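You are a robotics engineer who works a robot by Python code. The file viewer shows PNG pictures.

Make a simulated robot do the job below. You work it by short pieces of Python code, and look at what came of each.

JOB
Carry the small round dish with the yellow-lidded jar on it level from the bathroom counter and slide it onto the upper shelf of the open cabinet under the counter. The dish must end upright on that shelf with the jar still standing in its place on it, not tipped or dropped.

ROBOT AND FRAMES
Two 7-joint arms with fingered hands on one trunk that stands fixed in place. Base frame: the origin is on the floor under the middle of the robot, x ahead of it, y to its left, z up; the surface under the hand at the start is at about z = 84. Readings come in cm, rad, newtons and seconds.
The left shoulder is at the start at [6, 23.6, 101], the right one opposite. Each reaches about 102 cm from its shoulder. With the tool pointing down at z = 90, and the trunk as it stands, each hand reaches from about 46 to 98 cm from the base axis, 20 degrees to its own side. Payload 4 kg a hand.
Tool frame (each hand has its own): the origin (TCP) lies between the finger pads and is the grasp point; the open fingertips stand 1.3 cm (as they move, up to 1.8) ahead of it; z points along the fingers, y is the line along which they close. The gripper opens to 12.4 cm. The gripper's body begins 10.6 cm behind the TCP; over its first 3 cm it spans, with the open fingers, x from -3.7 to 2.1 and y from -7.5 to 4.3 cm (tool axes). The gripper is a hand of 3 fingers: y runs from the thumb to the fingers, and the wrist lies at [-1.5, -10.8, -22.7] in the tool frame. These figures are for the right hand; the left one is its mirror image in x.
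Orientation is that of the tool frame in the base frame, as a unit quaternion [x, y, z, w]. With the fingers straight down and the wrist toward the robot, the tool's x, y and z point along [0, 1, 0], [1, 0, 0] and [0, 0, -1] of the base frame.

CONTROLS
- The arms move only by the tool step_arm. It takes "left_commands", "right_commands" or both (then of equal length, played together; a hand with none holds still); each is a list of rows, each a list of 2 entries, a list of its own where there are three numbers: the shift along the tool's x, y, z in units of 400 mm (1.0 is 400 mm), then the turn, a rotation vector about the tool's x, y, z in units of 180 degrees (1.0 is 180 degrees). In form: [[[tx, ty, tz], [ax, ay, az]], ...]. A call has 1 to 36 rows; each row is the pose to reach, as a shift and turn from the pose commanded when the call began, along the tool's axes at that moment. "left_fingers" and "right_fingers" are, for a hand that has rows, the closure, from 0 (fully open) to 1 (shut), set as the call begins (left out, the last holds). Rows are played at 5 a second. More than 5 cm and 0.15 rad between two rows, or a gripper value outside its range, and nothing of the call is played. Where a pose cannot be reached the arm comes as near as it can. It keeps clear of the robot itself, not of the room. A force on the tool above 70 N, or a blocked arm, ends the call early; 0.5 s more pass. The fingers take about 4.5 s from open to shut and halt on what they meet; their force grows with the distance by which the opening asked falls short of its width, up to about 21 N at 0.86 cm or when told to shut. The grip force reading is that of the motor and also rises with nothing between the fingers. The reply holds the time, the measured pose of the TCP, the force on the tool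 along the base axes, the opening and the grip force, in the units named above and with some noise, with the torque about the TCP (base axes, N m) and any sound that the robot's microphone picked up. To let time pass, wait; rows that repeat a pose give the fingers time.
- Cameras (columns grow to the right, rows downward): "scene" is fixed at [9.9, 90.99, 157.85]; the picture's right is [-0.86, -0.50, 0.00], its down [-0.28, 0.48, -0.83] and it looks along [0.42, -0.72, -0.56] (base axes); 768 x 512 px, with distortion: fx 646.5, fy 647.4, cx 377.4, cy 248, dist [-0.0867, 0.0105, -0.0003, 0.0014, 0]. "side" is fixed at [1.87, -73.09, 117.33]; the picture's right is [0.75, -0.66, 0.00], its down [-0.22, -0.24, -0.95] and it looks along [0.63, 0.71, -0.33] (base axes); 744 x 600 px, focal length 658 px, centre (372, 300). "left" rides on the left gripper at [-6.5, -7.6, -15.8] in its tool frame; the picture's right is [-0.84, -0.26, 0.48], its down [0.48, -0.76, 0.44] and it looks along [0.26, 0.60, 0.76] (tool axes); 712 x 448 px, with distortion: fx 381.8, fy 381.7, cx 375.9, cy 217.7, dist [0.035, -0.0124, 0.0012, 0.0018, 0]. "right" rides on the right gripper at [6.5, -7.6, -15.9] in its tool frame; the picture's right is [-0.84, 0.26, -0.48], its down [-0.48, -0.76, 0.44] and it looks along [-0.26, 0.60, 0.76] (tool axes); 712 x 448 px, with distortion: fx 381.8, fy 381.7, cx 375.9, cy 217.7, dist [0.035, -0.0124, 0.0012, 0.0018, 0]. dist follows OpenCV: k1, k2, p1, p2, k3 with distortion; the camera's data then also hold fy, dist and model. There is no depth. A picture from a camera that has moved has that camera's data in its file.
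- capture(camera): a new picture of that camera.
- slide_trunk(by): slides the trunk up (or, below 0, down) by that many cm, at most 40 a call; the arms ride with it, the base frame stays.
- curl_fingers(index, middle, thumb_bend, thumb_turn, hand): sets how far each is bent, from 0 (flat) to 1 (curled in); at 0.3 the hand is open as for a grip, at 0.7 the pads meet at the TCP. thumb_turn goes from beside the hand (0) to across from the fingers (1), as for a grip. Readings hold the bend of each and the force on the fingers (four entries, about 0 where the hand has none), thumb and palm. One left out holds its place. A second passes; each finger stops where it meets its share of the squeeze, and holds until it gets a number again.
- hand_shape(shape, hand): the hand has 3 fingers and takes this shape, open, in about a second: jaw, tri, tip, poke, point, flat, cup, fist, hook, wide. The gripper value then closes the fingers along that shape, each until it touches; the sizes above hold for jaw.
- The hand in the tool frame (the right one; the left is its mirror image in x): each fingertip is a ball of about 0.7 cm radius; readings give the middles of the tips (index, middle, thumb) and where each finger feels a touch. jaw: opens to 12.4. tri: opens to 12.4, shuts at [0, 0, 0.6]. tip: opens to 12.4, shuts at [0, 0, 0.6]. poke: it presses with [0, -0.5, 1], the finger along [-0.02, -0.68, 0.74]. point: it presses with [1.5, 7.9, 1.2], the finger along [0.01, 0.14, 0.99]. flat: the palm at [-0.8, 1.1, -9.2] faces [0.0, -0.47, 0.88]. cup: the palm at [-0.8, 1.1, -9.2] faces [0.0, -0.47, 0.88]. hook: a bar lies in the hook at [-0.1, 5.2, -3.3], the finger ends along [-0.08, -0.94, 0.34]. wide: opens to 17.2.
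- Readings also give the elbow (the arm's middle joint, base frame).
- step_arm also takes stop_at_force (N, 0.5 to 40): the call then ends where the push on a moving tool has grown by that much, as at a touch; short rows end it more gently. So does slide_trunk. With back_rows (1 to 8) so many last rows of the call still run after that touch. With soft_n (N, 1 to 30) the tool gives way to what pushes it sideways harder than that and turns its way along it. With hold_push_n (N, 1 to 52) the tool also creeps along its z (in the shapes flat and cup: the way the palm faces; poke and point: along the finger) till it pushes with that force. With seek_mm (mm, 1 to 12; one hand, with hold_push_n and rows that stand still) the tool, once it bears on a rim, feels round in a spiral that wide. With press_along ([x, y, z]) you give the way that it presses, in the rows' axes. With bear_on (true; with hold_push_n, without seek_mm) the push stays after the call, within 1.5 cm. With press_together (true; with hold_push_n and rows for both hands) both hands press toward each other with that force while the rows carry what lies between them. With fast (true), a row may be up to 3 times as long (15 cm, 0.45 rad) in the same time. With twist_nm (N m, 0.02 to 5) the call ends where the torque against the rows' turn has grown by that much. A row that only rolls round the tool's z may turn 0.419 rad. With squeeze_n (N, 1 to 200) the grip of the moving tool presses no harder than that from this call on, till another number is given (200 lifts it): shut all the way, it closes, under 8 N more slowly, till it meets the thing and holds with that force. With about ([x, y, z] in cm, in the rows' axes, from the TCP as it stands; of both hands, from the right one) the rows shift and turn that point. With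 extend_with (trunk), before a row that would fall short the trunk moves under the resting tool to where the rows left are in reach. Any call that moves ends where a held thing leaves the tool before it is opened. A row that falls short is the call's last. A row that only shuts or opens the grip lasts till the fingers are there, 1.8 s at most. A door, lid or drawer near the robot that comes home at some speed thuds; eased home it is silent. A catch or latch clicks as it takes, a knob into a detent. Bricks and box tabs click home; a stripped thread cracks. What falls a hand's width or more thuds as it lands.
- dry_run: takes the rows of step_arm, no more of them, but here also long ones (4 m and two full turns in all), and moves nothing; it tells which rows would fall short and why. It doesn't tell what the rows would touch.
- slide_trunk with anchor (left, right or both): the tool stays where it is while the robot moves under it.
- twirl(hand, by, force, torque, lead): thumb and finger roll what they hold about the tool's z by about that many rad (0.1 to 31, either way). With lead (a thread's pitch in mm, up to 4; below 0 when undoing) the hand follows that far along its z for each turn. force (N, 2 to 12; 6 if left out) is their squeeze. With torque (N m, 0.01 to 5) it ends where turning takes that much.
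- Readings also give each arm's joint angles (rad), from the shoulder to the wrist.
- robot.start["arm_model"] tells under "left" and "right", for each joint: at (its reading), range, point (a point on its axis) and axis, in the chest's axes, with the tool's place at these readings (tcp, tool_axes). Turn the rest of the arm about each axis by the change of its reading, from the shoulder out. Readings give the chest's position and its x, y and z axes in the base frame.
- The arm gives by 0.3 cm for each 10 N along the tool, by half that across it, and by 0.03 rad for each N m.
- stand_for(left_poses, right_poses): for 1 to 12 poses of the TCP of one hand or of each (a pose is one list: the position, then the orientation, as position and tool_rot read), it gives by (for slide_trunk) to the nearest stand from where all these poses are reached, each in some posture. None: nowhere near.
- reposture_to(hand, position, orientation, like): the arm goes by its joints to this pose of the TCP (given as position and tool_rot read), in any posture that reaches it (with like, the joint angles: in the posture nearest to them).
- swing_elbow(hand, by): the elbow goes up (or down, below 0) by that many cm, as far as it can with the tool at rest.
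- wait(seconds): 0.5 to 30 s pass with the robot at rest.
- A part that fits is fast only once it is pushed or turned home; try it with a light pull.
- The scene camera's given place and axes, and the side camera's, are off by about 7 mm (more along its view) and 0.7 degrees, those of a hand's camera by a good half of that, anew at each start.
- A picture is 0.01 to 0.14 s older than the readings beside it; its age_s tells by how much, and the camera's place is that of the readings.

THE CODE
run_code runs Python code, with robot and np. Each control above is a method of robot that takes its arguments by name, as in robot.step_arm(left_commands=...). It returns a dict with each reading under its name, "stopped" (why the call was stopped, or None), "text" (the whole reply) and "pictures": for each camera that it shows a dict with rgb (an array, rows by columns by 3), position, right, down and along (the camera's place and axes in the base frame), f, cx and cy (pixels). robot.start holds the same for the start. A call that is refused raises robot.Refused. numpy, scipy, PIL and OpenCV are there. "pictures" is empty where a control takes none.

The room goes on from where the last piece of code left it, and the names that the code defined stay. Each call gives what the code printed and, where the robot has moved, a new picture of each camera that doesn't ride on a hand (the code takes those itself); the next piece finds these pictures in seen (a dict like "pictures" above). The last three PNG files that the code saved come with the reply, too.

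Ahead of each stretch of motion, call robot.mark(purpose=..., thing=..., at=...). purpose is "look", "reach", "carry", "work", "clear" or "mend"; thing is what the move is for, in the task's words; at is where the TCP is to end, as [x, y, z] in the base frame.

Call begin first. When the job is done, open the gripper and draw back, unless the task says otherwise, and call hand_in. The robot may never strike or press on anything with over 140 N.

Request:
begin()

```text
The code runs in /workdir/runs/start0.
clock: 0.0
left_position: [68.08, 20.39, 106.29]
left_tool_rot: [0.707, 0.707, 0.0, 0.0]
left_ft_force: [-0.7, -0.1, 0.4]
left_ft_torque: [0.03, 0.02, -0.01]
left_opening: 12.36
left_gripper_force: 0.0
left_shape: jaw
left_bend: [0.3, 0.3, 0.3, 0.98]
left_finger forces: [0.0, 0.0, 0.0, 0.0, 0.0, 0.0]
left_fingertips: [[-0.85, 6.88, 0.54], [0.83, 6.91, 0.52], [0.06, -6.98, 0.25]]
left_joint angles: [-0.791, 0.412, -0.764, 1.641, -0.175, 0.578, 0.161]
left_elbow: [21.04, 25.04, 137.85]
right_position: [62.18, -26.55, 105.94]
right_tool_rot: [0.707, 0.707, -0.001, 0.0]
right_ft_force: [-0.5, -0.2, 0.3]
right_ft_torque: [0.02, 0.03, 0.01]
right_opening: 12.35
right_gripper_force: 0.0
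right_shape: jaw
right_bend: [0.3, 0.3, 0.3, 0.98]
right_finger forces: [0.0, 0.0, 0.0, 0.0, 0.0, 0.1]
right_fingertips: [[0.79, 6.91, 0.41], [-0.88, 6.94, 0.52], [0.01, -6.92, 0.12]]
right_joint angles: [-0.166, 0.148, -0.056, 1.831, -0.62, 0.607, 0.41]
right_elbow: [15.79, -35.5, 137.75]
trunk travel left (down, up): [-37.3, 21.7]
chest position: [0.2, -0.03, 101.05]
chest axes: [[1.0, 0.0, -0.0018], [0.0, 1.0, 0.0003], [0.0018, -0.0003, 1.0]]
at 0 s; pictures: scene, side
```

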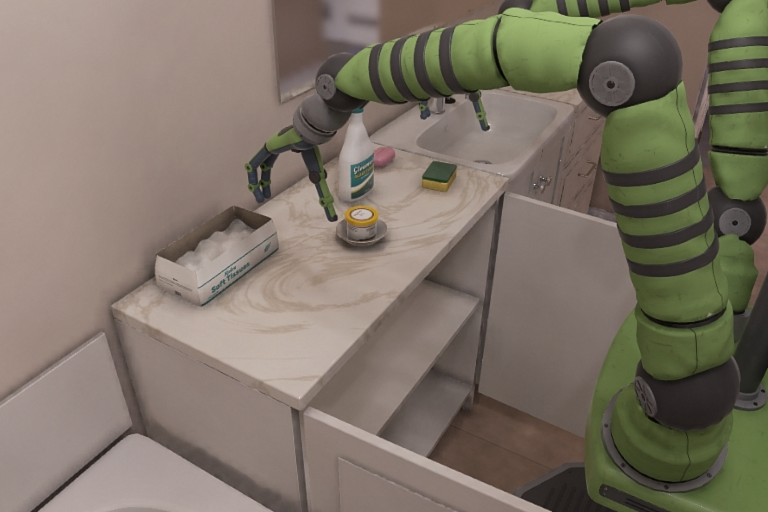

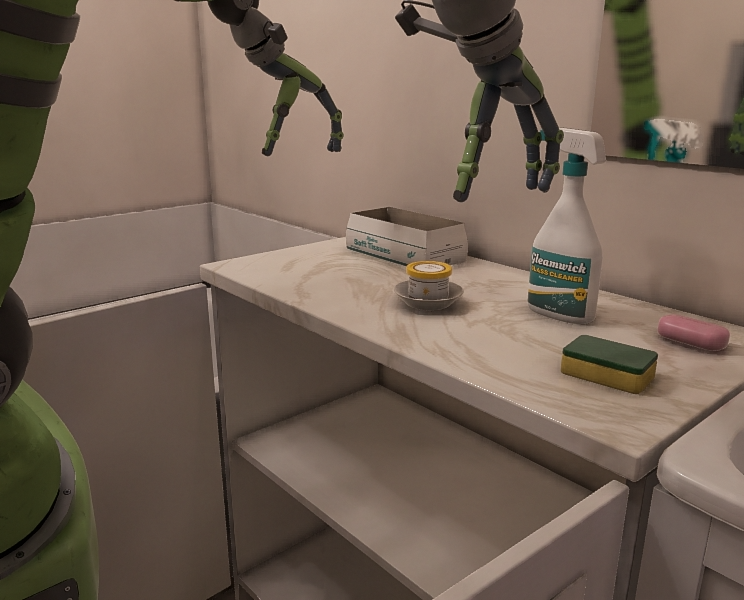

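```python
from PIL import Image
import json
print({k:v for k,v in robot.start.items() if k not in('pictures','text')})
P={}
for c in ['scene','side','left','right']:
    r=robot.capture(camera=c)
    p=r['pictures'][c]; P[c]=p
    print(c,{k:v for k,v in p.items() if k!='rgb'})
    Image.fromarray(p['rgb']).save(f'{c}0.png')
```

```text
{'stopped': None, 'clock': 0.0, 'left_position': [68.08, 20.39, 106.29], 'left_tool_rot': [0.707, 0.707, 0.0, 0.0], 'left_ft_force': [-0.7, -0.1, 0.4], 'left_ft_torque': [0.03, 0.02, -0.01], 'left_opening': 12.36, 'left_gripper_force': 0.0, 'left_shape': 'jaw', 'left_bend': [0.3, 0.3, 0.3, 0.98], 'left_finger forces': [0.0, 0.0, 0.0, 0.0, 0.0, 0.0], 'left_fingertips': [[-0.85, 6.88, 0.54], [0.83, 6.91, 0.52], [0.06, -6.98, 0.25]], 'left_joint angles': [-0.791, 0.412, -0.764, 1.641, -0.175, 0.578, 0.161], 'left_elbow': [21.04, 25.04, 137.85], 'right_position': [62.18, -26.55, 105.94], 'right_tool_rot': [0.707, 0.707, -0.001, 0.0], 'right_ft_force': [-0.5, -0.2, 0.3], 'right_ft_torque': [0.02, 0.03, 0.01], 'right_opening': 12.35, 'right_gripper_force': 0.0, 'right_shape': 'jaw', 'right_bend': [0.3, 0.3, 0.3, 0.98], 'right_finger forces': [0.0, 0.0, 0.0, 0.0, 0.0, 0.1], 'right_fingertips': [[0.79, 6.91, 0.41], [-0.88, 6.94, 0.52], [0.01, -6.92, 0.12]], 'right_joint angles': [-0.166, 0.148, -0.056, 1.831, -0.62, 0.607, 0.41], 'right_elbow': [15.79, -35.5, 137.75], 'trunk travel left (down, up)': [-37.3, 21.7], 'chest position': [0.2, -0.03, 101.05], 'chest axes': [[1.0, 0.0, -0.0018], [0.0, 1.0, 0.0003], [0.0018, -0.0003, 1.0]], 'arm_model': {'left': {'at': [-0.79151, 0.41207, -0.76445, 1.64043, -0.17506, 0.57858, 0.16005], 'range': [[-2.25147, 2.25147], [-1.46608, 2.05949], [-2.56563, 2.56563], [0.03491, 2.56563], [-2.86234, 2.86234], [-2.00713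, 2.00713], [-3.00197, 3.00197]], 'point': [[5.84, 17.68, -16.13], [5.82, 23.59, 0.03], [9.15, 24.15, 11.47], [20.7, 25.12, 37.08], [33.18, 24.24, 36.7], [56.82, 22.04, 28.08], [61.04, 22.04, 22.51]], 'axis': [[-0.0017, 0.3432, 0.9393], [0.7119, 0.6601, -0.2399], [-0.2797, -0.0469, -0.959], [0.0679, 0.9953, -0.0685], [-0.9359, 0.0873, 0.3413], [0.1271, 0.9872, 0.0959], [-0.604, 0.0003, 0.797]], 'slides': [False, False, False, False, False, False, False], 'tcp': [67.64, 20.52, 5.44], 'tool_axes': [[0.0, 1.0, -0.0003], [1.0, 0.0, 0.0027], [0.0027, -0.0003, -1.0]]}, 'right': {'at': [-0.16546, 0.14888, -0.05603, 1.8305, -0.62046, 0.6079, 0.4105], 'range': [[-2.25147, 2.25147], [-1.46608, 2.05949], [-2.56563, 2.56563], [0.03491, 2.56563], [-2.86234, 2.86234], [-2.00713, 2.00713], [-3.00197, 3.00197]], 'point': [[5.84, -17.63, -16.12], [5.82, -23.53, 0.05], [7.54, -27.3, 11.23], [15.42, -35.49, 36.93], [27.82, -33.83, 36.37], [50.88, -28.08, 27.84], [55.11, -28.08, 22.26]], 'axis': [[0.0017, 0.3426, -0.9395], [-0.1653, 0.9266, 0.3376], [0.1445, -0.3159, 0.9377], [-0.1105, 0.9366, 0.3326], [0.9132, 0.2278, -0.3379], [-0.318, 0.9169, -0.2413], [0.604, -0.0003, -0.797]], 'slides': [False, False, False, False, False, False, False], 'tcp': [61.7, -26.58, 5.2], 'tool_axes': [[0.0001, 1.0, -0.0003], [1.0, -0.0001, 0.0027], [0.0027, -0.0003, -1.0]]}}}
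scene {'position': array([  9.9 ,  90.99, 157.85]), 'right': array([-0.8636, -0.5043,  0.    ]), 'down': array([-0.2809,  0.481 , -0.8305]), 'along': array([ 0.4188, -0.7172, -0.557 ]), 'f': 646.5, 'cx': 377.4, 'cy': 248.0, 'fy': 647.4, 'dist': array([-0.0867,  0.0105, -0.0003,  0.0014,  0.    ]), 'model': 'radial', 'age_s': 0.034}
side {'position': array([  1.87, -73.09, 117.33]), 'right': array([ 0.7493, -0.6623,  0.    ]), 'down': array([-0.2153, -0.2435, -0.9457]), 'along': array([ 0.6263,  0.7086, -0.325 ]), 'f': 658.3, 'cx': 372.0, 'cy': 300.0, 'age_s': 0.065}
left {'position': array([ 60.35,  14.  , 122.08]), 'right': array([-0.2569, -0.8374, -0.4824]), 'down': array([-0.7602,  0.4833, -0.4342]), 'along': array([ 0.5968,  0.2551, -0.7608]), 'f': 381.8, 'cx': 375.9, 'cy': 217.7, 'fy': 381.7, 'dist': array([ 0.035 , -0.0124,  0.0012,  0.0018,  0.    ]), 'model': 'radial', 'age_s': 0.043}
right {'position': array([ 54.44, -20.31, 121.76]), 'right': array([ 0.2569, -0.8372,  0.4827]), 'down': array([-0.7598, -0.4837, -0.4345]), 'along': array([ 0.5971, -0.2551, -0.7605]), 'f': 381.8, 'cx': 375.9, 'cy': 217.7, 'fy': 381.7, 'dist': array([ 0.035 , -0.0124,  0.0012,  0.0018,  0.    ]), 'model': 'radial', 'age_s': 0.032}
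at 0 s; pictures: side0.png, left0.png, right0.png
```

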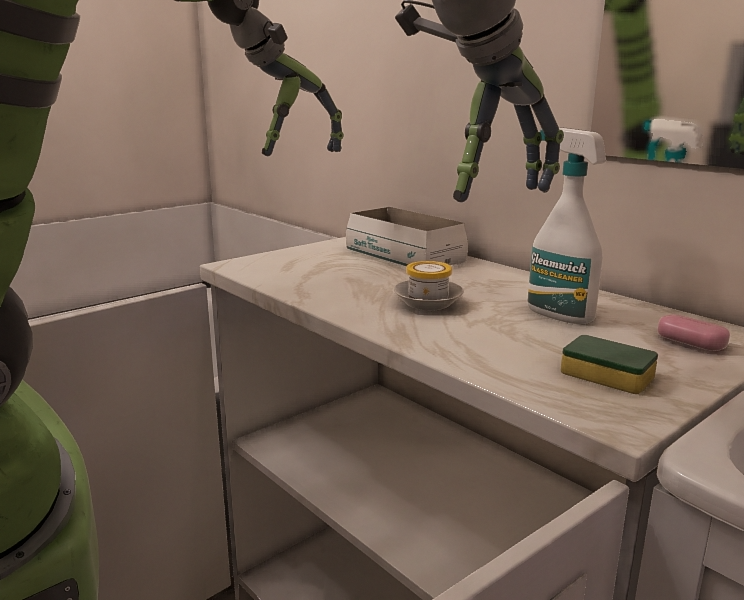

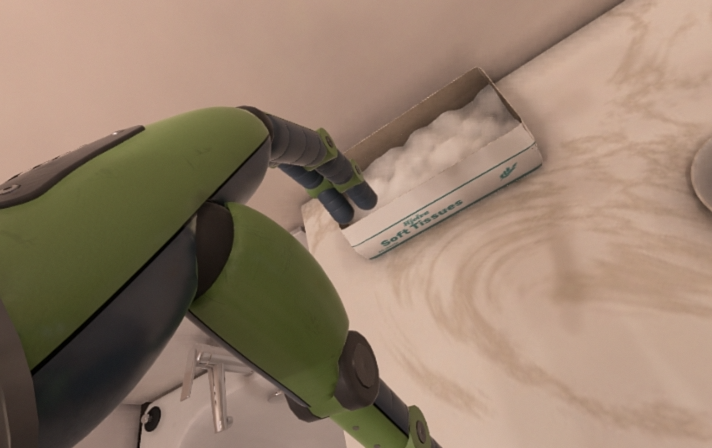

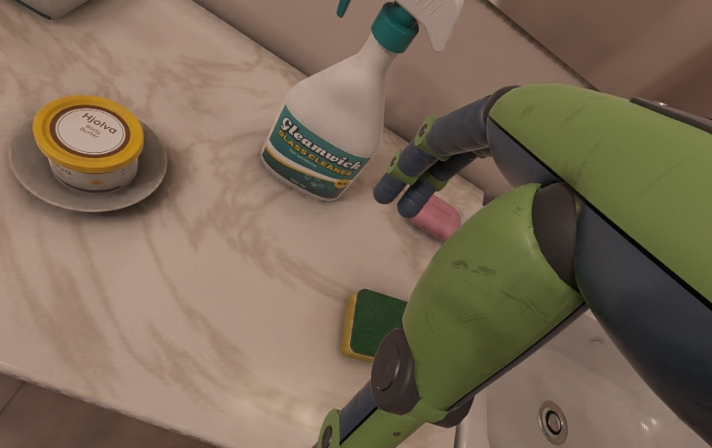

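```python
import cv2
from scipy.spatial.transform import Rotation as Rot
def crop(p,box,s,name,grid=True):
    im=Image.fromarray(p['rgb']).crop(box)
    im=im.resize((im.width*s,im.height*s),Image.BICUBIC)
    a=np.array(im).copy()
    if grid:
        st=10 if s>=6 else 20 if s>=3 else 50
        for x in range((box[0]//st+1)*st,box[2],st):
            X=int((x-box[0]+.5)*s); cv2.line(a,(X,0),(X,8),(0,255,255),1); cv2.putText(a,str(x),(X-12,20),0,.38,(0,255,255),1)
        for y in range((box[1]//st+1)*st,box[3],st):
            Y=int((y-box[1]+.5)*s); cv2.line(a,(0,Y),(8,Y),(0,255,255),1); cv2.putText(a,str(y),(10,Y+4),0,.38,(0,255,255),1)
    Image.fromarray(a).save(name)
def KD(p):
    K=np.array([[p['f'],0,p['cx']],[0,p.get('fy',p['f']),p['cy']],[0,0,1.]])
    return K,np.array(p.get('dist',np.zeros(5)),float)
def Rm(p): return np.array([p['right'],p['down'],p['along']],float)
def ray(p,uv):
    K,D=KD(p)
    n=cv2.undistortPoints(np.array([[uv]],float),K,D)[0,0]
    d=Rm(p).T@np.array([n[0],n[1],1]); return np.array(p['position'],float),d/np.linalg.norm(d)
def proj(p,X):
    K,D=KD(p); X=np.atleast_2d(np.array(X,float))
    c=(X-p['position'])@Rm(p).T
    return cv2.projectPoints(c,np.zeros(3),np.zeros(3),K,D)[0][:,0]
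def onz(p,uv,z):
    o,d=ray(p,uv); return o+d*(z-o[2])/d[2]
def tri(*obs):
    A=np.zeros((3,3));b=np.zeros(3);rs=[ray(p,uv) for p,uv in obs]
    for o,d in rs:
        M=np.eye(3)-np.outer(d,d);A+=M;b+=M@o
    X=np.linalg.solve(A,b)
    return X,[round(float(np.linalg.norm(np.cross(X-o,d))),2) for o,d in rs]
np.set_printoptions(precision=3,suppress=True)
crop(P['scene'],(320,190,410,260),10,'a.png')
crop(P['side'],(380,245,480,325),10,'b.png')
crop(P['right'],(0,80,190,230),6,'c.png')
```

```text
at 0 s; pictures: a.png, b.png, c.png
```

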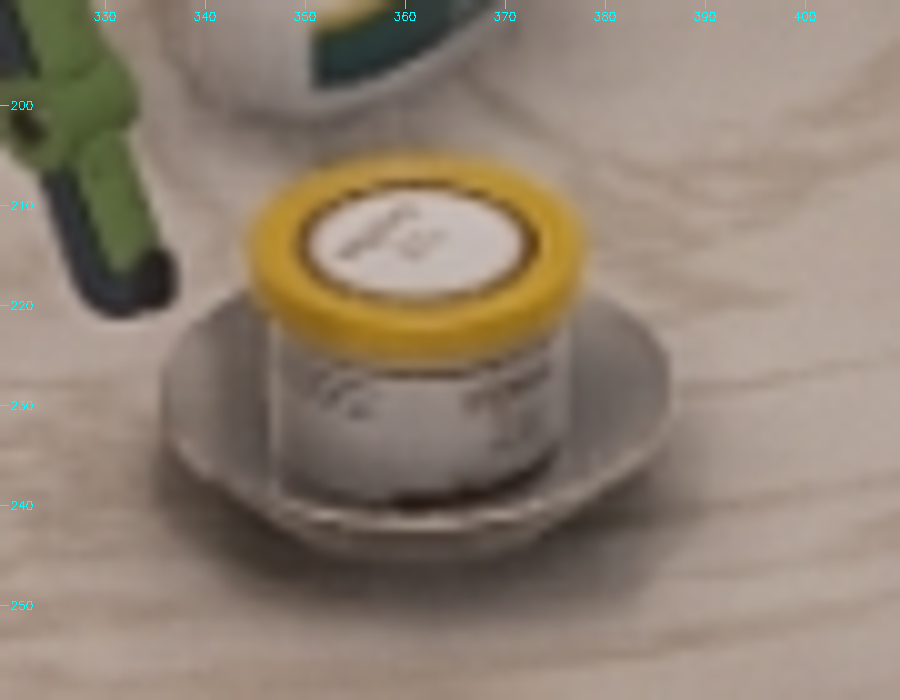

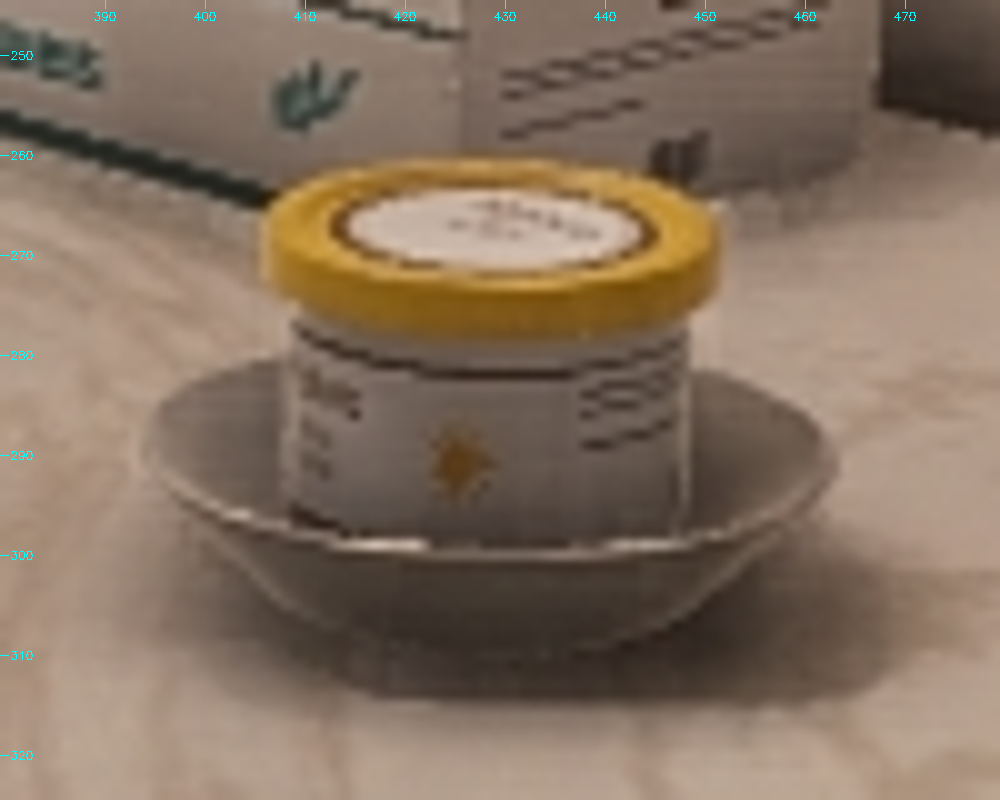

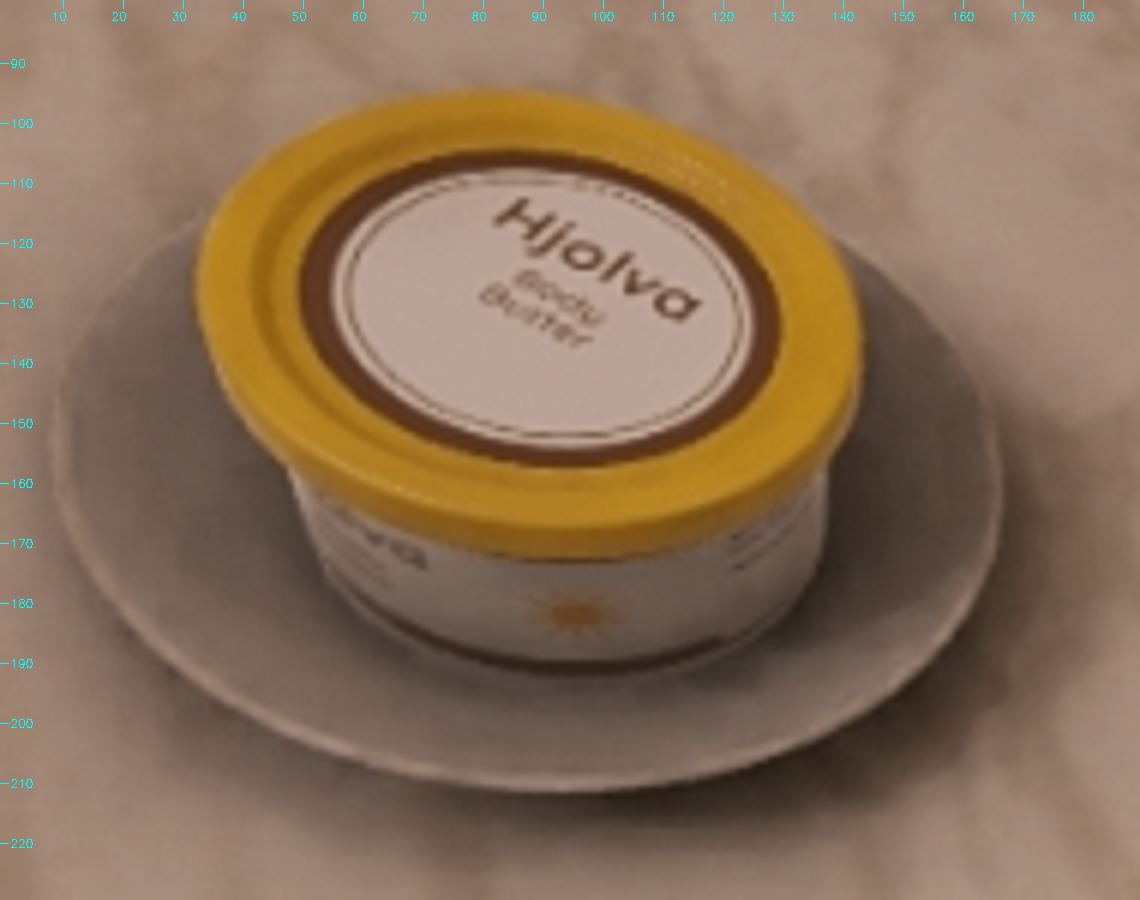

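```python
S,D,L,R=P['scene'],P['side'],P['left'],P['right']
print(tri((S,(361.3,213.4)),(D,(429,267.1)),(R,(89.6,130.8))))
crop(S,(220,150,560,500),3,'a.png')
crop(D,(180,240,480,600),3,'b.png')
crop(D,(400,300,744,600),3,'c.png')
```

```text
(array([71.652, -6.397, 89.771]), [1.02, 0.57, 1.07])
at 0 s; pictures: a.png, b.png, c.png
```

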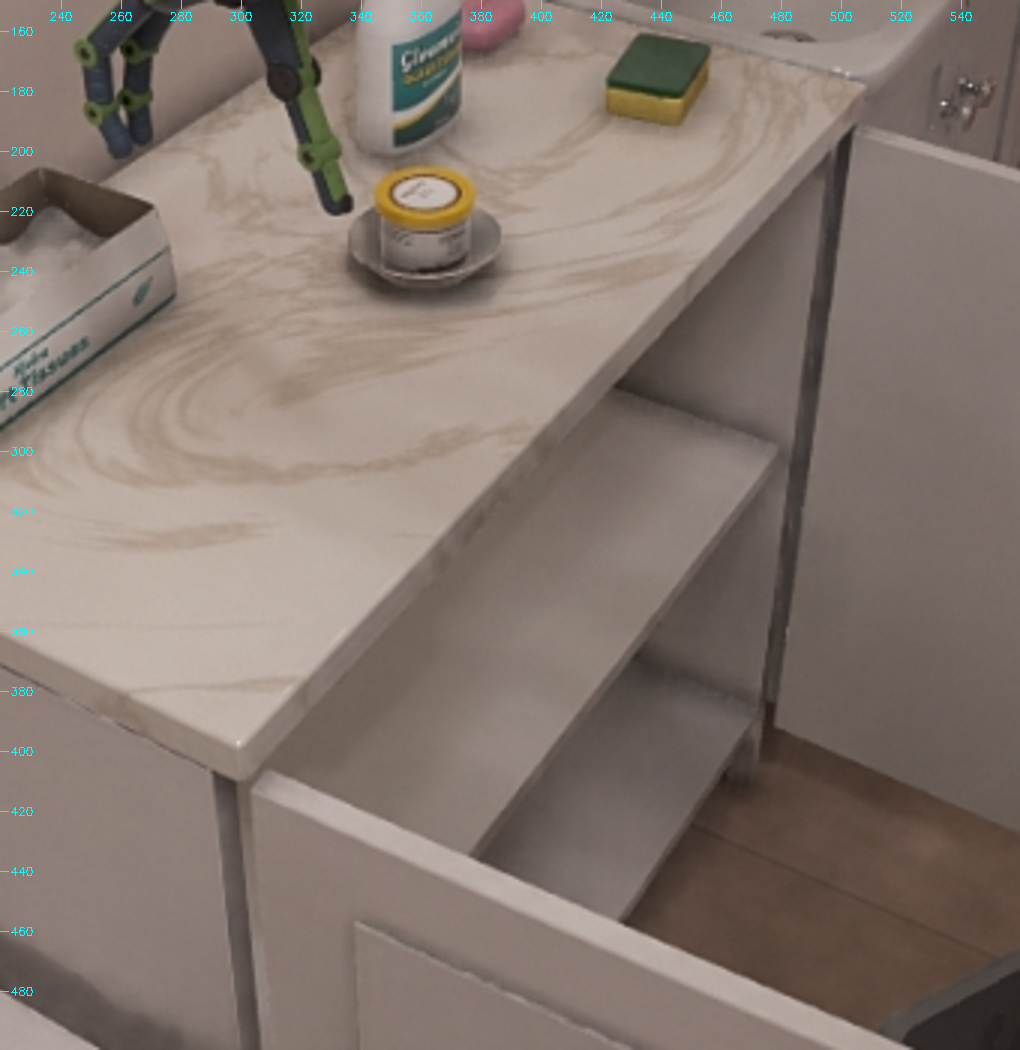

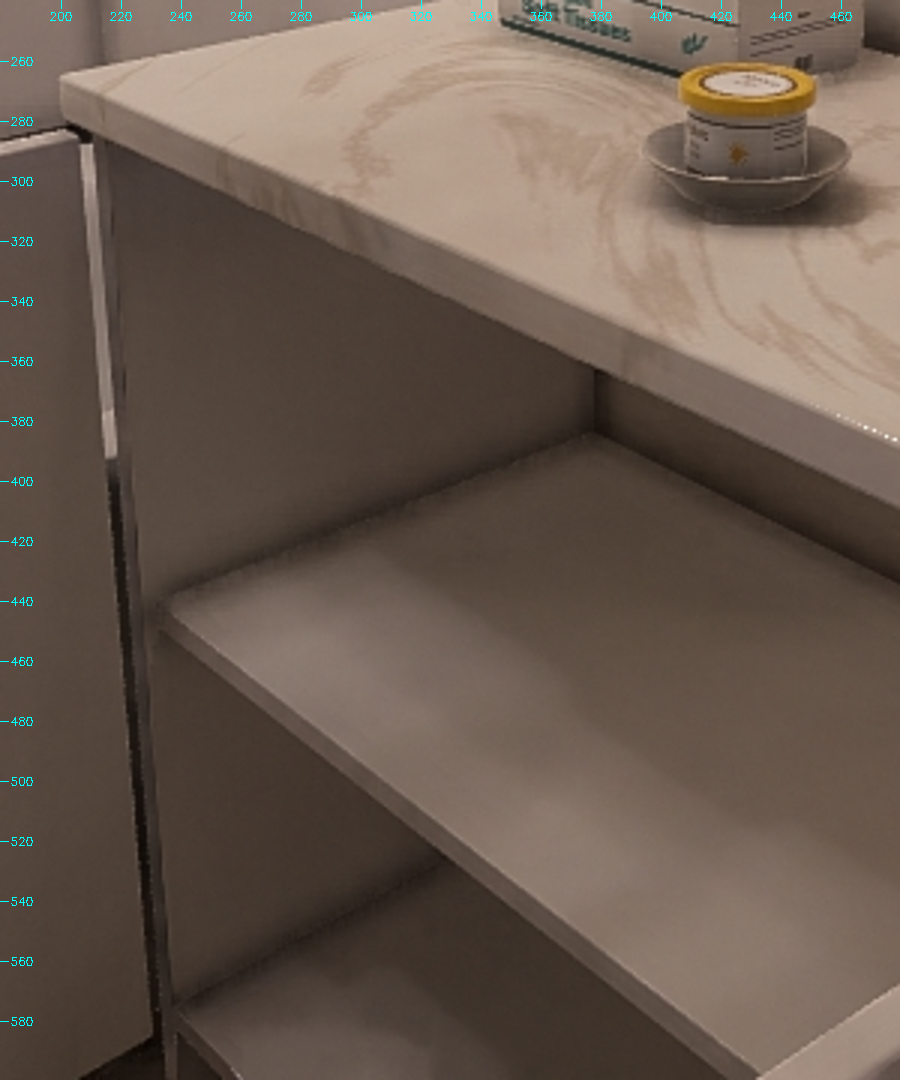

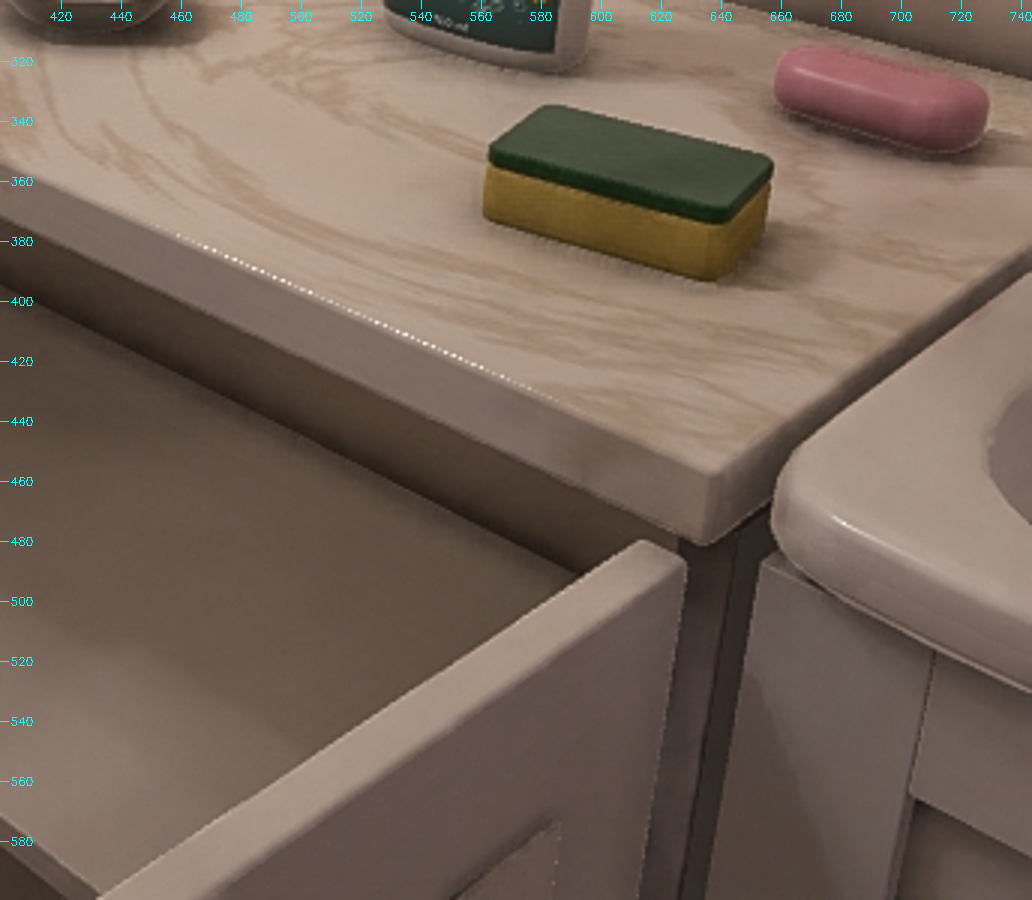

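```python
st=robot.start
def pose(r,h): return np.array(r[h+'_position'],float),Rot.from_quat(r[h+'_tool_rot']).as_matrix()
for h in ['left','right']:
    p,Q=pose(st,h); T=p+np.array(st[h+'_fingertips'])@Q.T
    print(h,T)
    for c in ['scene','side',h]: print(c,proj(P[c],T))
print(tri((S,(300,398)),(D,(200,265))))
print(tri((S,(508,178)),(D,(636,459))))
crop(S,(230,80,510,240),4,'a.png')
crop(D,(250,100,620,270),3,'b.png')
crop(S,(100,180,300,330),5,'c.png')
```

```text
left [[ 74.96  19.54 105.75]
 [ 74.99  21.22 105.77]
 [ 61.1   20.45 106.04]]
scene [[256.752 191.78 ]
 [250.137 195.907]
 [322.086 214.131]]
side [[334.377 143.735]
 [328.6   142.892]
 [263.948 147.168]]
left [[367.188 195.053]
 [343.702 208.437]
 [434.373 475.865]]
right [[ 69.089 -25.761 105.519]
 [ 69.119 -27.431 105.411]
 [ 55.26  -26.54  105.83 ]]
scene [[413.749 110.638]
 [417.197 108.563]
 [475.222 120.989]]
side [[529.554 177.183]
 [541.308 179.631]
 [458.087 187.839]]
right [[384.175 193.301]
 [406.463 207.655]
 [314.465 471.937]]
(array([55.763, 36.731, 83.374]), [0.42, 0.42])
(array([ 54.51 , -49.616,  83.193]), [0.73, 0.73])
at 0 s; pictures: a.png, b.png, c.png
```

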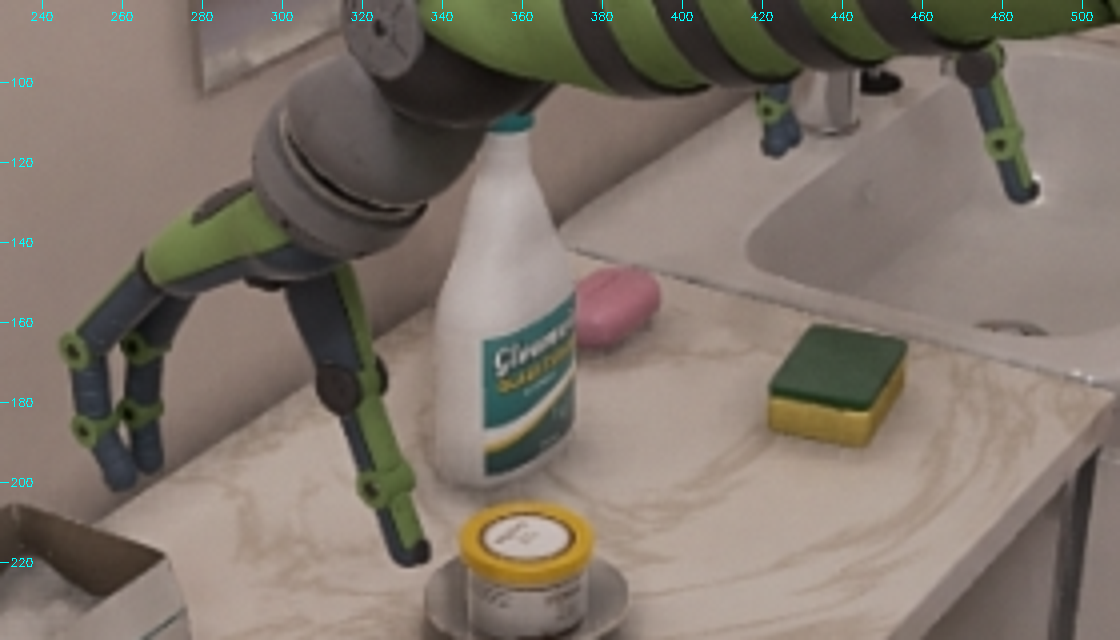

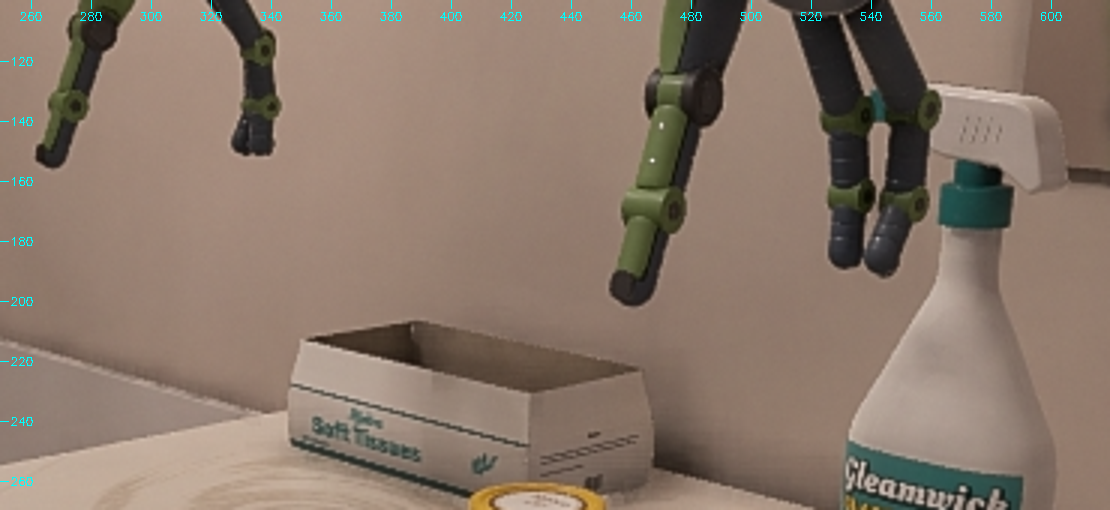

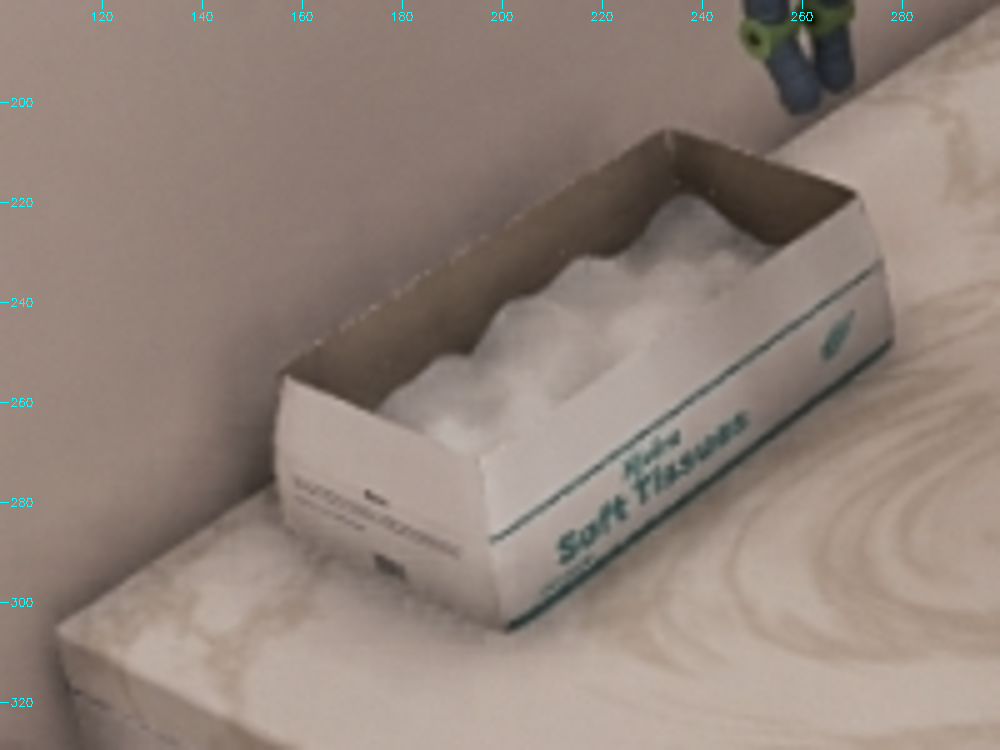

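```python
crop(L,(290,50,560,280),4,'a.png')
crop(R,(240,100,480,380),4,'b.png')
crop(L,(640,110,712,240),6,'c.png')
```

```text
at 0 s; pictures: a.png, b.png, c.png
```

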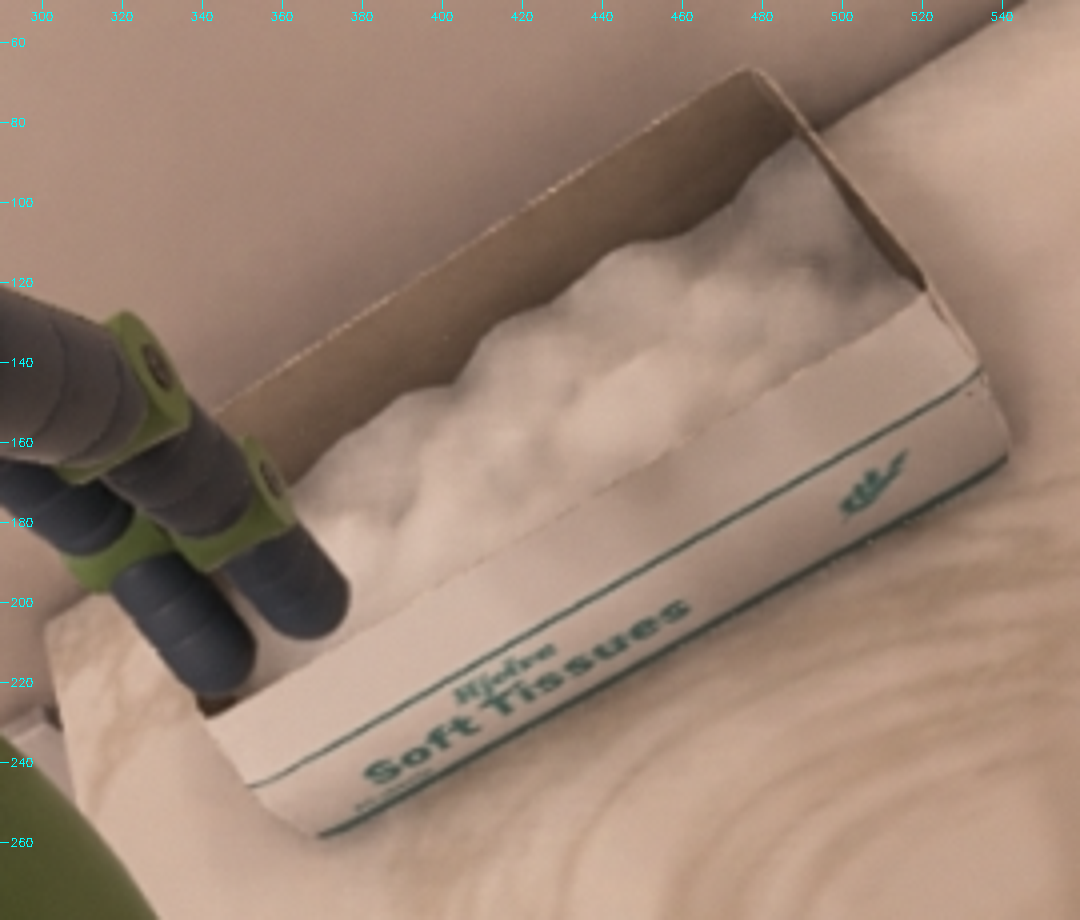

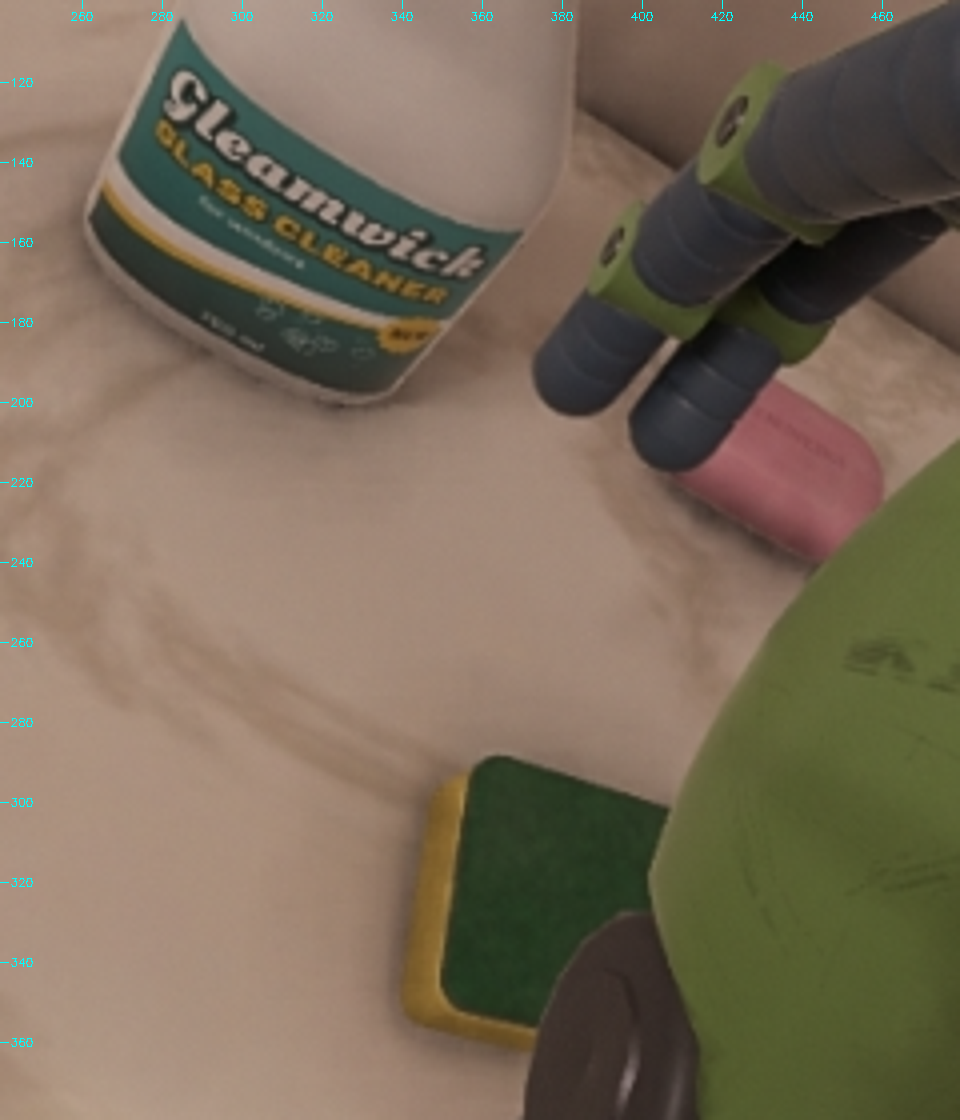

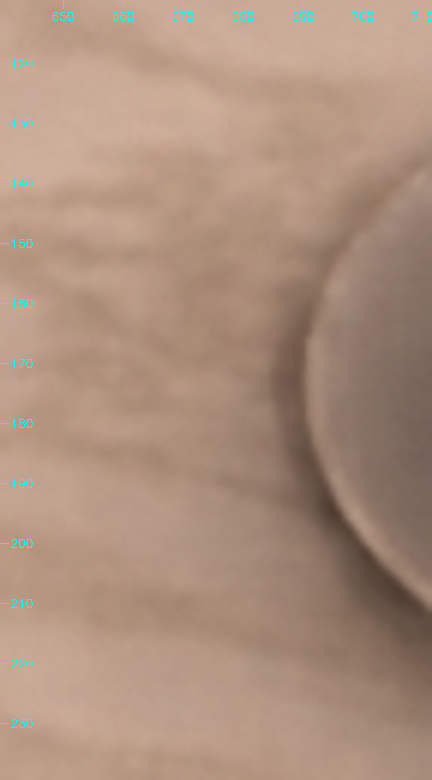

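```python
from scipy.optimize import least_squares
TT={}
for h in ['left','right']:
    p,Q=pose(st,h); TT[h]=p+np.array(st[h+'_fingertips'])@Q.T
known=[('scene',TT['left'][0],(266.3,194.3)),('scene',TT['left'][1],(259.5,198.2)),('scene',TT['left'][2],(331.5,216.8)),
('scene',TT['right'][0],(423,115)),('scene',TT['right'][1],(426.5,113)),('scene',TT['right'][2],(484.6,126.3)),
('side',TT['left'][0],(336.5,147.5)),('side',TT['left'][1],(330.5,147)),('side',TT['left'][2],(267,151)),
('side',TT['right'][0],(531.3,183.2)),('side',TT['right'][1],(543.3,186)),('side',TT['right'][2],(461,194.3)),
('left',TT['left'][0],(365.7,197.8)),('left',TT['left'][1],(342.3,211.7)),('right',TT['right'][0],(383.8,192.2)),('right',TT['right'][1],(407.3,206.3))]
pts={'lid':{'scene':(361.3,213.4),'side':(429,267.1),'right':(89.6,129.8)},
'tA':{'scene':(233,205.5),'side':(463,222.5),'left':(477,66.5)},
'tB':{'scene':(271,218),'side':(426.5,230.7),'left':(521,122)},
'tC':{'scene':(196,270),'side':(350.3,213),'left':(341,229)},
'tD':{'scene':(156.5,254),'side':(388,206.7)},
'tE':{'scene':(201,305.5),'side':(346,247),'left':(369,258.5)},
'tF':{'scene':(278,248),'left':(541,164)},
'leaf':{'scene':(267,247),'side':(410.5,254.3),'left':(507,171.5)},
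'cFL':{'scene':(300,398),'side':(200,265)},
'cFR':{'scene':(508,178),'side':(636,459)},
'cBL':{'scene':(110.5,305),'left':(300,205)},
'sun':{'side':(425.3,290.7),'right':(95.3,181.7)},
'sp1':{'scene':(421.5,175.5),'side':(581,334),'right':(359,287)},
'sp2':{'scene':(447,179),'side':(562,350),'right':(349,352)},
'sp3':{'scene':(456.3,164),'side':(641,369.5)},
'sp4':{'scene':(433,160),'side':(658,352)},
}
cams=['scene','side','left','right']
def adj(p,x):
    q=dict(p); Rr=Rot.from_rotvec(x[3:6]).as_matrix()
    q['position']=p['position']+x[:3]
    for k in('right','down','along'): q[k]=Rr@p[k]
    return q
names=list(pts)
X0=np.array([tri(*[(P[c],uv) for c,uv in pts[n].items()])[0] for n in names])
def res(x):
    C={c:adj(P[c],x[6*i:6*i+6]) for i,c in enumerate(cams)}
    X=x[24:].reshape(-1,3); r=[]
    for i,c in enumerate(cams):
        s=1 if i<2 else .55
        r+=list(x[6*i:6*i+3]/(.6*s))+list(x[6*i+3:6*i+6]/(np.radians(.6)*s))
    for c,T,uv in known: r+=list((proj(C[c],T)[0]-uv)/(1. if c in('scene','side') else 1.5))
    for n,Xi in zip(names,X):
        for c,uv in pts[n].items(): r+=list((proj(C[c],Xi)[0]-uv)/(1.5 if n[:2]=='sp' else .8))
    z=[X[names.index(n)][2] for n in('cFL','cFR','cBL')]
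    r+=[(z[0]-z[1])/.15,(z[0]-z[2])/.15]
    return np.array(r)
sol=least_squares(res,np.r_[np.zeros(24),X0.ravel()],loss='soft_l1')
print(sol.x[:24].reshape(4,6),np.std(sol.fun),np.abs(sol.fun).max())
C={c:adj(P[c],sol.x[6*i:6*i+6]) for i,c in enumerate(cams)}
camx={c:sol.x[6*i:6*i+6].copy() for i,c in enumerate(cams)}
for n,X in zip(names,sol.x[24:].reshape(-1,3)): print(n,X)
rim={'right':[(8.3,152),(10,141),(17,128),(28,119),(12,172),(25,189),(50,204),(75,210.5),(95,211.7),(120,208.5),(145,197.5),(160,181),(166.3,162),(163,143),(153,128.5),(142,119.5)],
'side':[(393.3,289),(463.4,290.5),(429,300.6),(410,298.3),(450,297.8),(400,282.5),(455,283)],
'scene':[(335.6,229),(386.8,228.5),(361,242.7),(342,219.5),(381,219.5),(346,239.3),(376,239.3)],
'left':[(690.3,172),(693,158),(700,147),(710,137.5),(693,189),(700,200.5),(710,210)]}
def rr(x):
    return [np.linalg.norm(onz(C[c],uv,x[2])[:2]-x[:2])-x[3] for c in rim for uv in rim[c]]
s2=least_squares(rr,[71,-6,86,5]);print(s2.x,np.array(s2.fun))
```

```text
[[ 0.185  0.449 -0.097 -0.008 -0.001  0.014]
 [-0.18   0.233  0.421 -0.003 -0.007  0.001]
 [ 0.076 -0.182  0.115  0.003  0.003 -0.002]
 [ 0.188 -0.073 -0.336 -0.005 -0.    -0.   ]] 0.35427624202493035 1.330255561931966
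lid [72.458 -5.937 90.065]
tA [95.48   7.272 91.634]
tB [85.527  7.223 91.559]
tC [85.429 28.369 91.563]
tD [95.645 28.347 91.515]
tE [84.943 29.141 84.37 ]
tF [84.913  6.739 84.386]
leaf [84.654 10.253 86.692]
cFL [56.285 37.517 83.834]
cFR [ 56.204 -49.027  83.719]
cBL [99.964 37.677 83.876]
sun [69.993 -7.829 87.248]
sp1 [ 72.436 -32.697  87.216]
sp2 [ 66.081 -33.917  87.153]
sp3 [ 67.982 -42.882  87.212]
sp4 [ 73.95  -41.86   87.287]
[72.538 -5.968 86.521  5.467] [-0.107 -0.091 -0.065 -0.122 -0.024  0.043  0.087  0.091  0.088  0.095
  0.057 -0.06  -0.034  0.074  0.142  0.148 -0.065 -0.054  0.069 -0.004
 -0.376 -0.088  0.119 -0.127 -0.048  0.295 -0.131 -0.056 -0.073  0.004
  0.022  0.052  0.028 -0.006  0.059  0.052  0.008]
at 0 s; pictures: none, as the robot has not moved
```

```python
def onax(p,uv,ax,v):
    o,d=ray(p,uv); return o+d*(v-o[ax])/d[ax]
S,D,L,R=[C[c] for c in cams]
for y in (34,35,36):
    print('y',y,'shelf front L',onax(D,(234,441.5),1,y),'back L',onax(D,(378,384),1,y),'low',onax(D,(238,575),1,y))
for y in (-45.5,-46.5,-47.5):
    print('y',y,'shelf front R',onax(S,(479,298),1,y),onax(S,(424,279.5),1,y),'low',onax(S,(471,387),1,y))
# front edge line by planes
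def plane(p,a,b):
    o,d1=ray(p,a);_,d2=ray(p,b);n=np.cross(d1,d2);return n/np.linalg.norm(n),o
n,o=plane(S,(479,298),(376,435))
for uv in[(234,441.5),(433,597)]:
    o2,d=ray(D,uv); print(o2+d*((o-o2)@n)/(d@n))
print('counter underside',onax(D,(635,481),0,56.2),onax(D,(201,280),0,56.2),onax(D,(400,371.5),0,56.2))
for z in (80.5,):
    print('doorL',onz(S,(309,406),z),onz(S,(305,412),z),onz(S,(548,511),z),onz(D,(205,283),z),onz(D,(30,321),z))
    print('doorR',onz(S,(506,193),z),onz(S,(615,224),z),onz(D,(613,480),z),onz(D,(628,486),z),onz(D,(433,598),z))
print('bottle',onz(D,(530,312),84),onz(D,(585,324),84),onz(S,(350,202),84),onz(R,(262,160),84),onz(R,(330,201),84))
def circ(c,r,z,n=60):
    t=np.linspace(0,2*np.pi,n);return np.c_[c[0]+r*np.cos(t),c[1]+r*np.sin(t),np.full(n,z)]
def over(p,box,s,curves,name):
    im=Image.fromarray(p['rgb']).crop(box); a=np.array(im.resize((im.width*s,im.height*s),Image.BICUBIC)).copy()
    a=(255*(a/255.)**.7).astype(np.uint8)
    for cv in curves:
        for u in (proj(p,cv)-box[:2]+.5)*s: cv2.circle(a,(int(u[0]),int(u[1])),1,(0,255,255),-1)
    Image.fromarray(a).save(name)
dc=np.array([72.5,-5.96])
cur=[circ(dc,5.47,86.5),circ(dc,3.2,84),circ(dc,3.5,90.1)]
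over(S,(320,190,410,260),10,cur,'a.png');over(D,(380,245,480,325),10,cur,'b.png');over(R,(0,80,190,230),6,cur,'c.png')
```

```text
y 34 shelf front L [58.934 34.    46.777] back L [98.469 34.    47.15 ] low [57.656 34.    13.904]
y 35 shelf front L [59.47  35.    46.112] back L [99.374 35.    46.49 ] low [58.18  35.    12.932]
y 36 shelf front L [60.006 36.    45.448] back L [100.28   36.     45.829] low [58.704 36.    11.96 ]
y -45.5 shelf front R [ 59.094 -45.5    47.09 ] [ 76.402 -45.5    46.903] low [ 58.313 -45.5    12.673]
y -46.5 shelf front R [ 59.452 -46.5    46.282] [ 76.886 -46.5    46.093] low [ 58.665 -46.5    11.613]
y -47.5 shelf front R [ 59.81  -47.5    45.474] [ 77.371 -47.5    45.284] low [ 59.018 -47.5    10.554]
[58.073 32.392 47.845]
[ 59.246 -21.677  46.247]
counter underside [ 56.2   -49.257  81.393] [56.2   37.363 81.043] [ 56.2   -16.906  81.356]
doorL [56.081 35.727 80.5  ] [55.875 37.084 80.5  ] [16.994 34.548 80.5  ] [56.667 36.763 80.5  ] [25.86  36.296 80.5  ]
doorR [ 55.718 -47.129  80.5  ] [ 28.275 -46.485  80.5  ] [ 56.063 -47.181  80.5  ] [ 56.242 -48.65   80.5  ] [ 31.601 -46.264  80.5  ]
bottle [ 81.881 -18.455  84.   ] [ 83.708 -26.692  84.   ] [ 83.023 -17.714  84.   ] [ 82.986 -17.562  84.   ] [ 82.728 -26.808  84.   ]
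at 0 s; pictures: a.png, b.png, c.png
```

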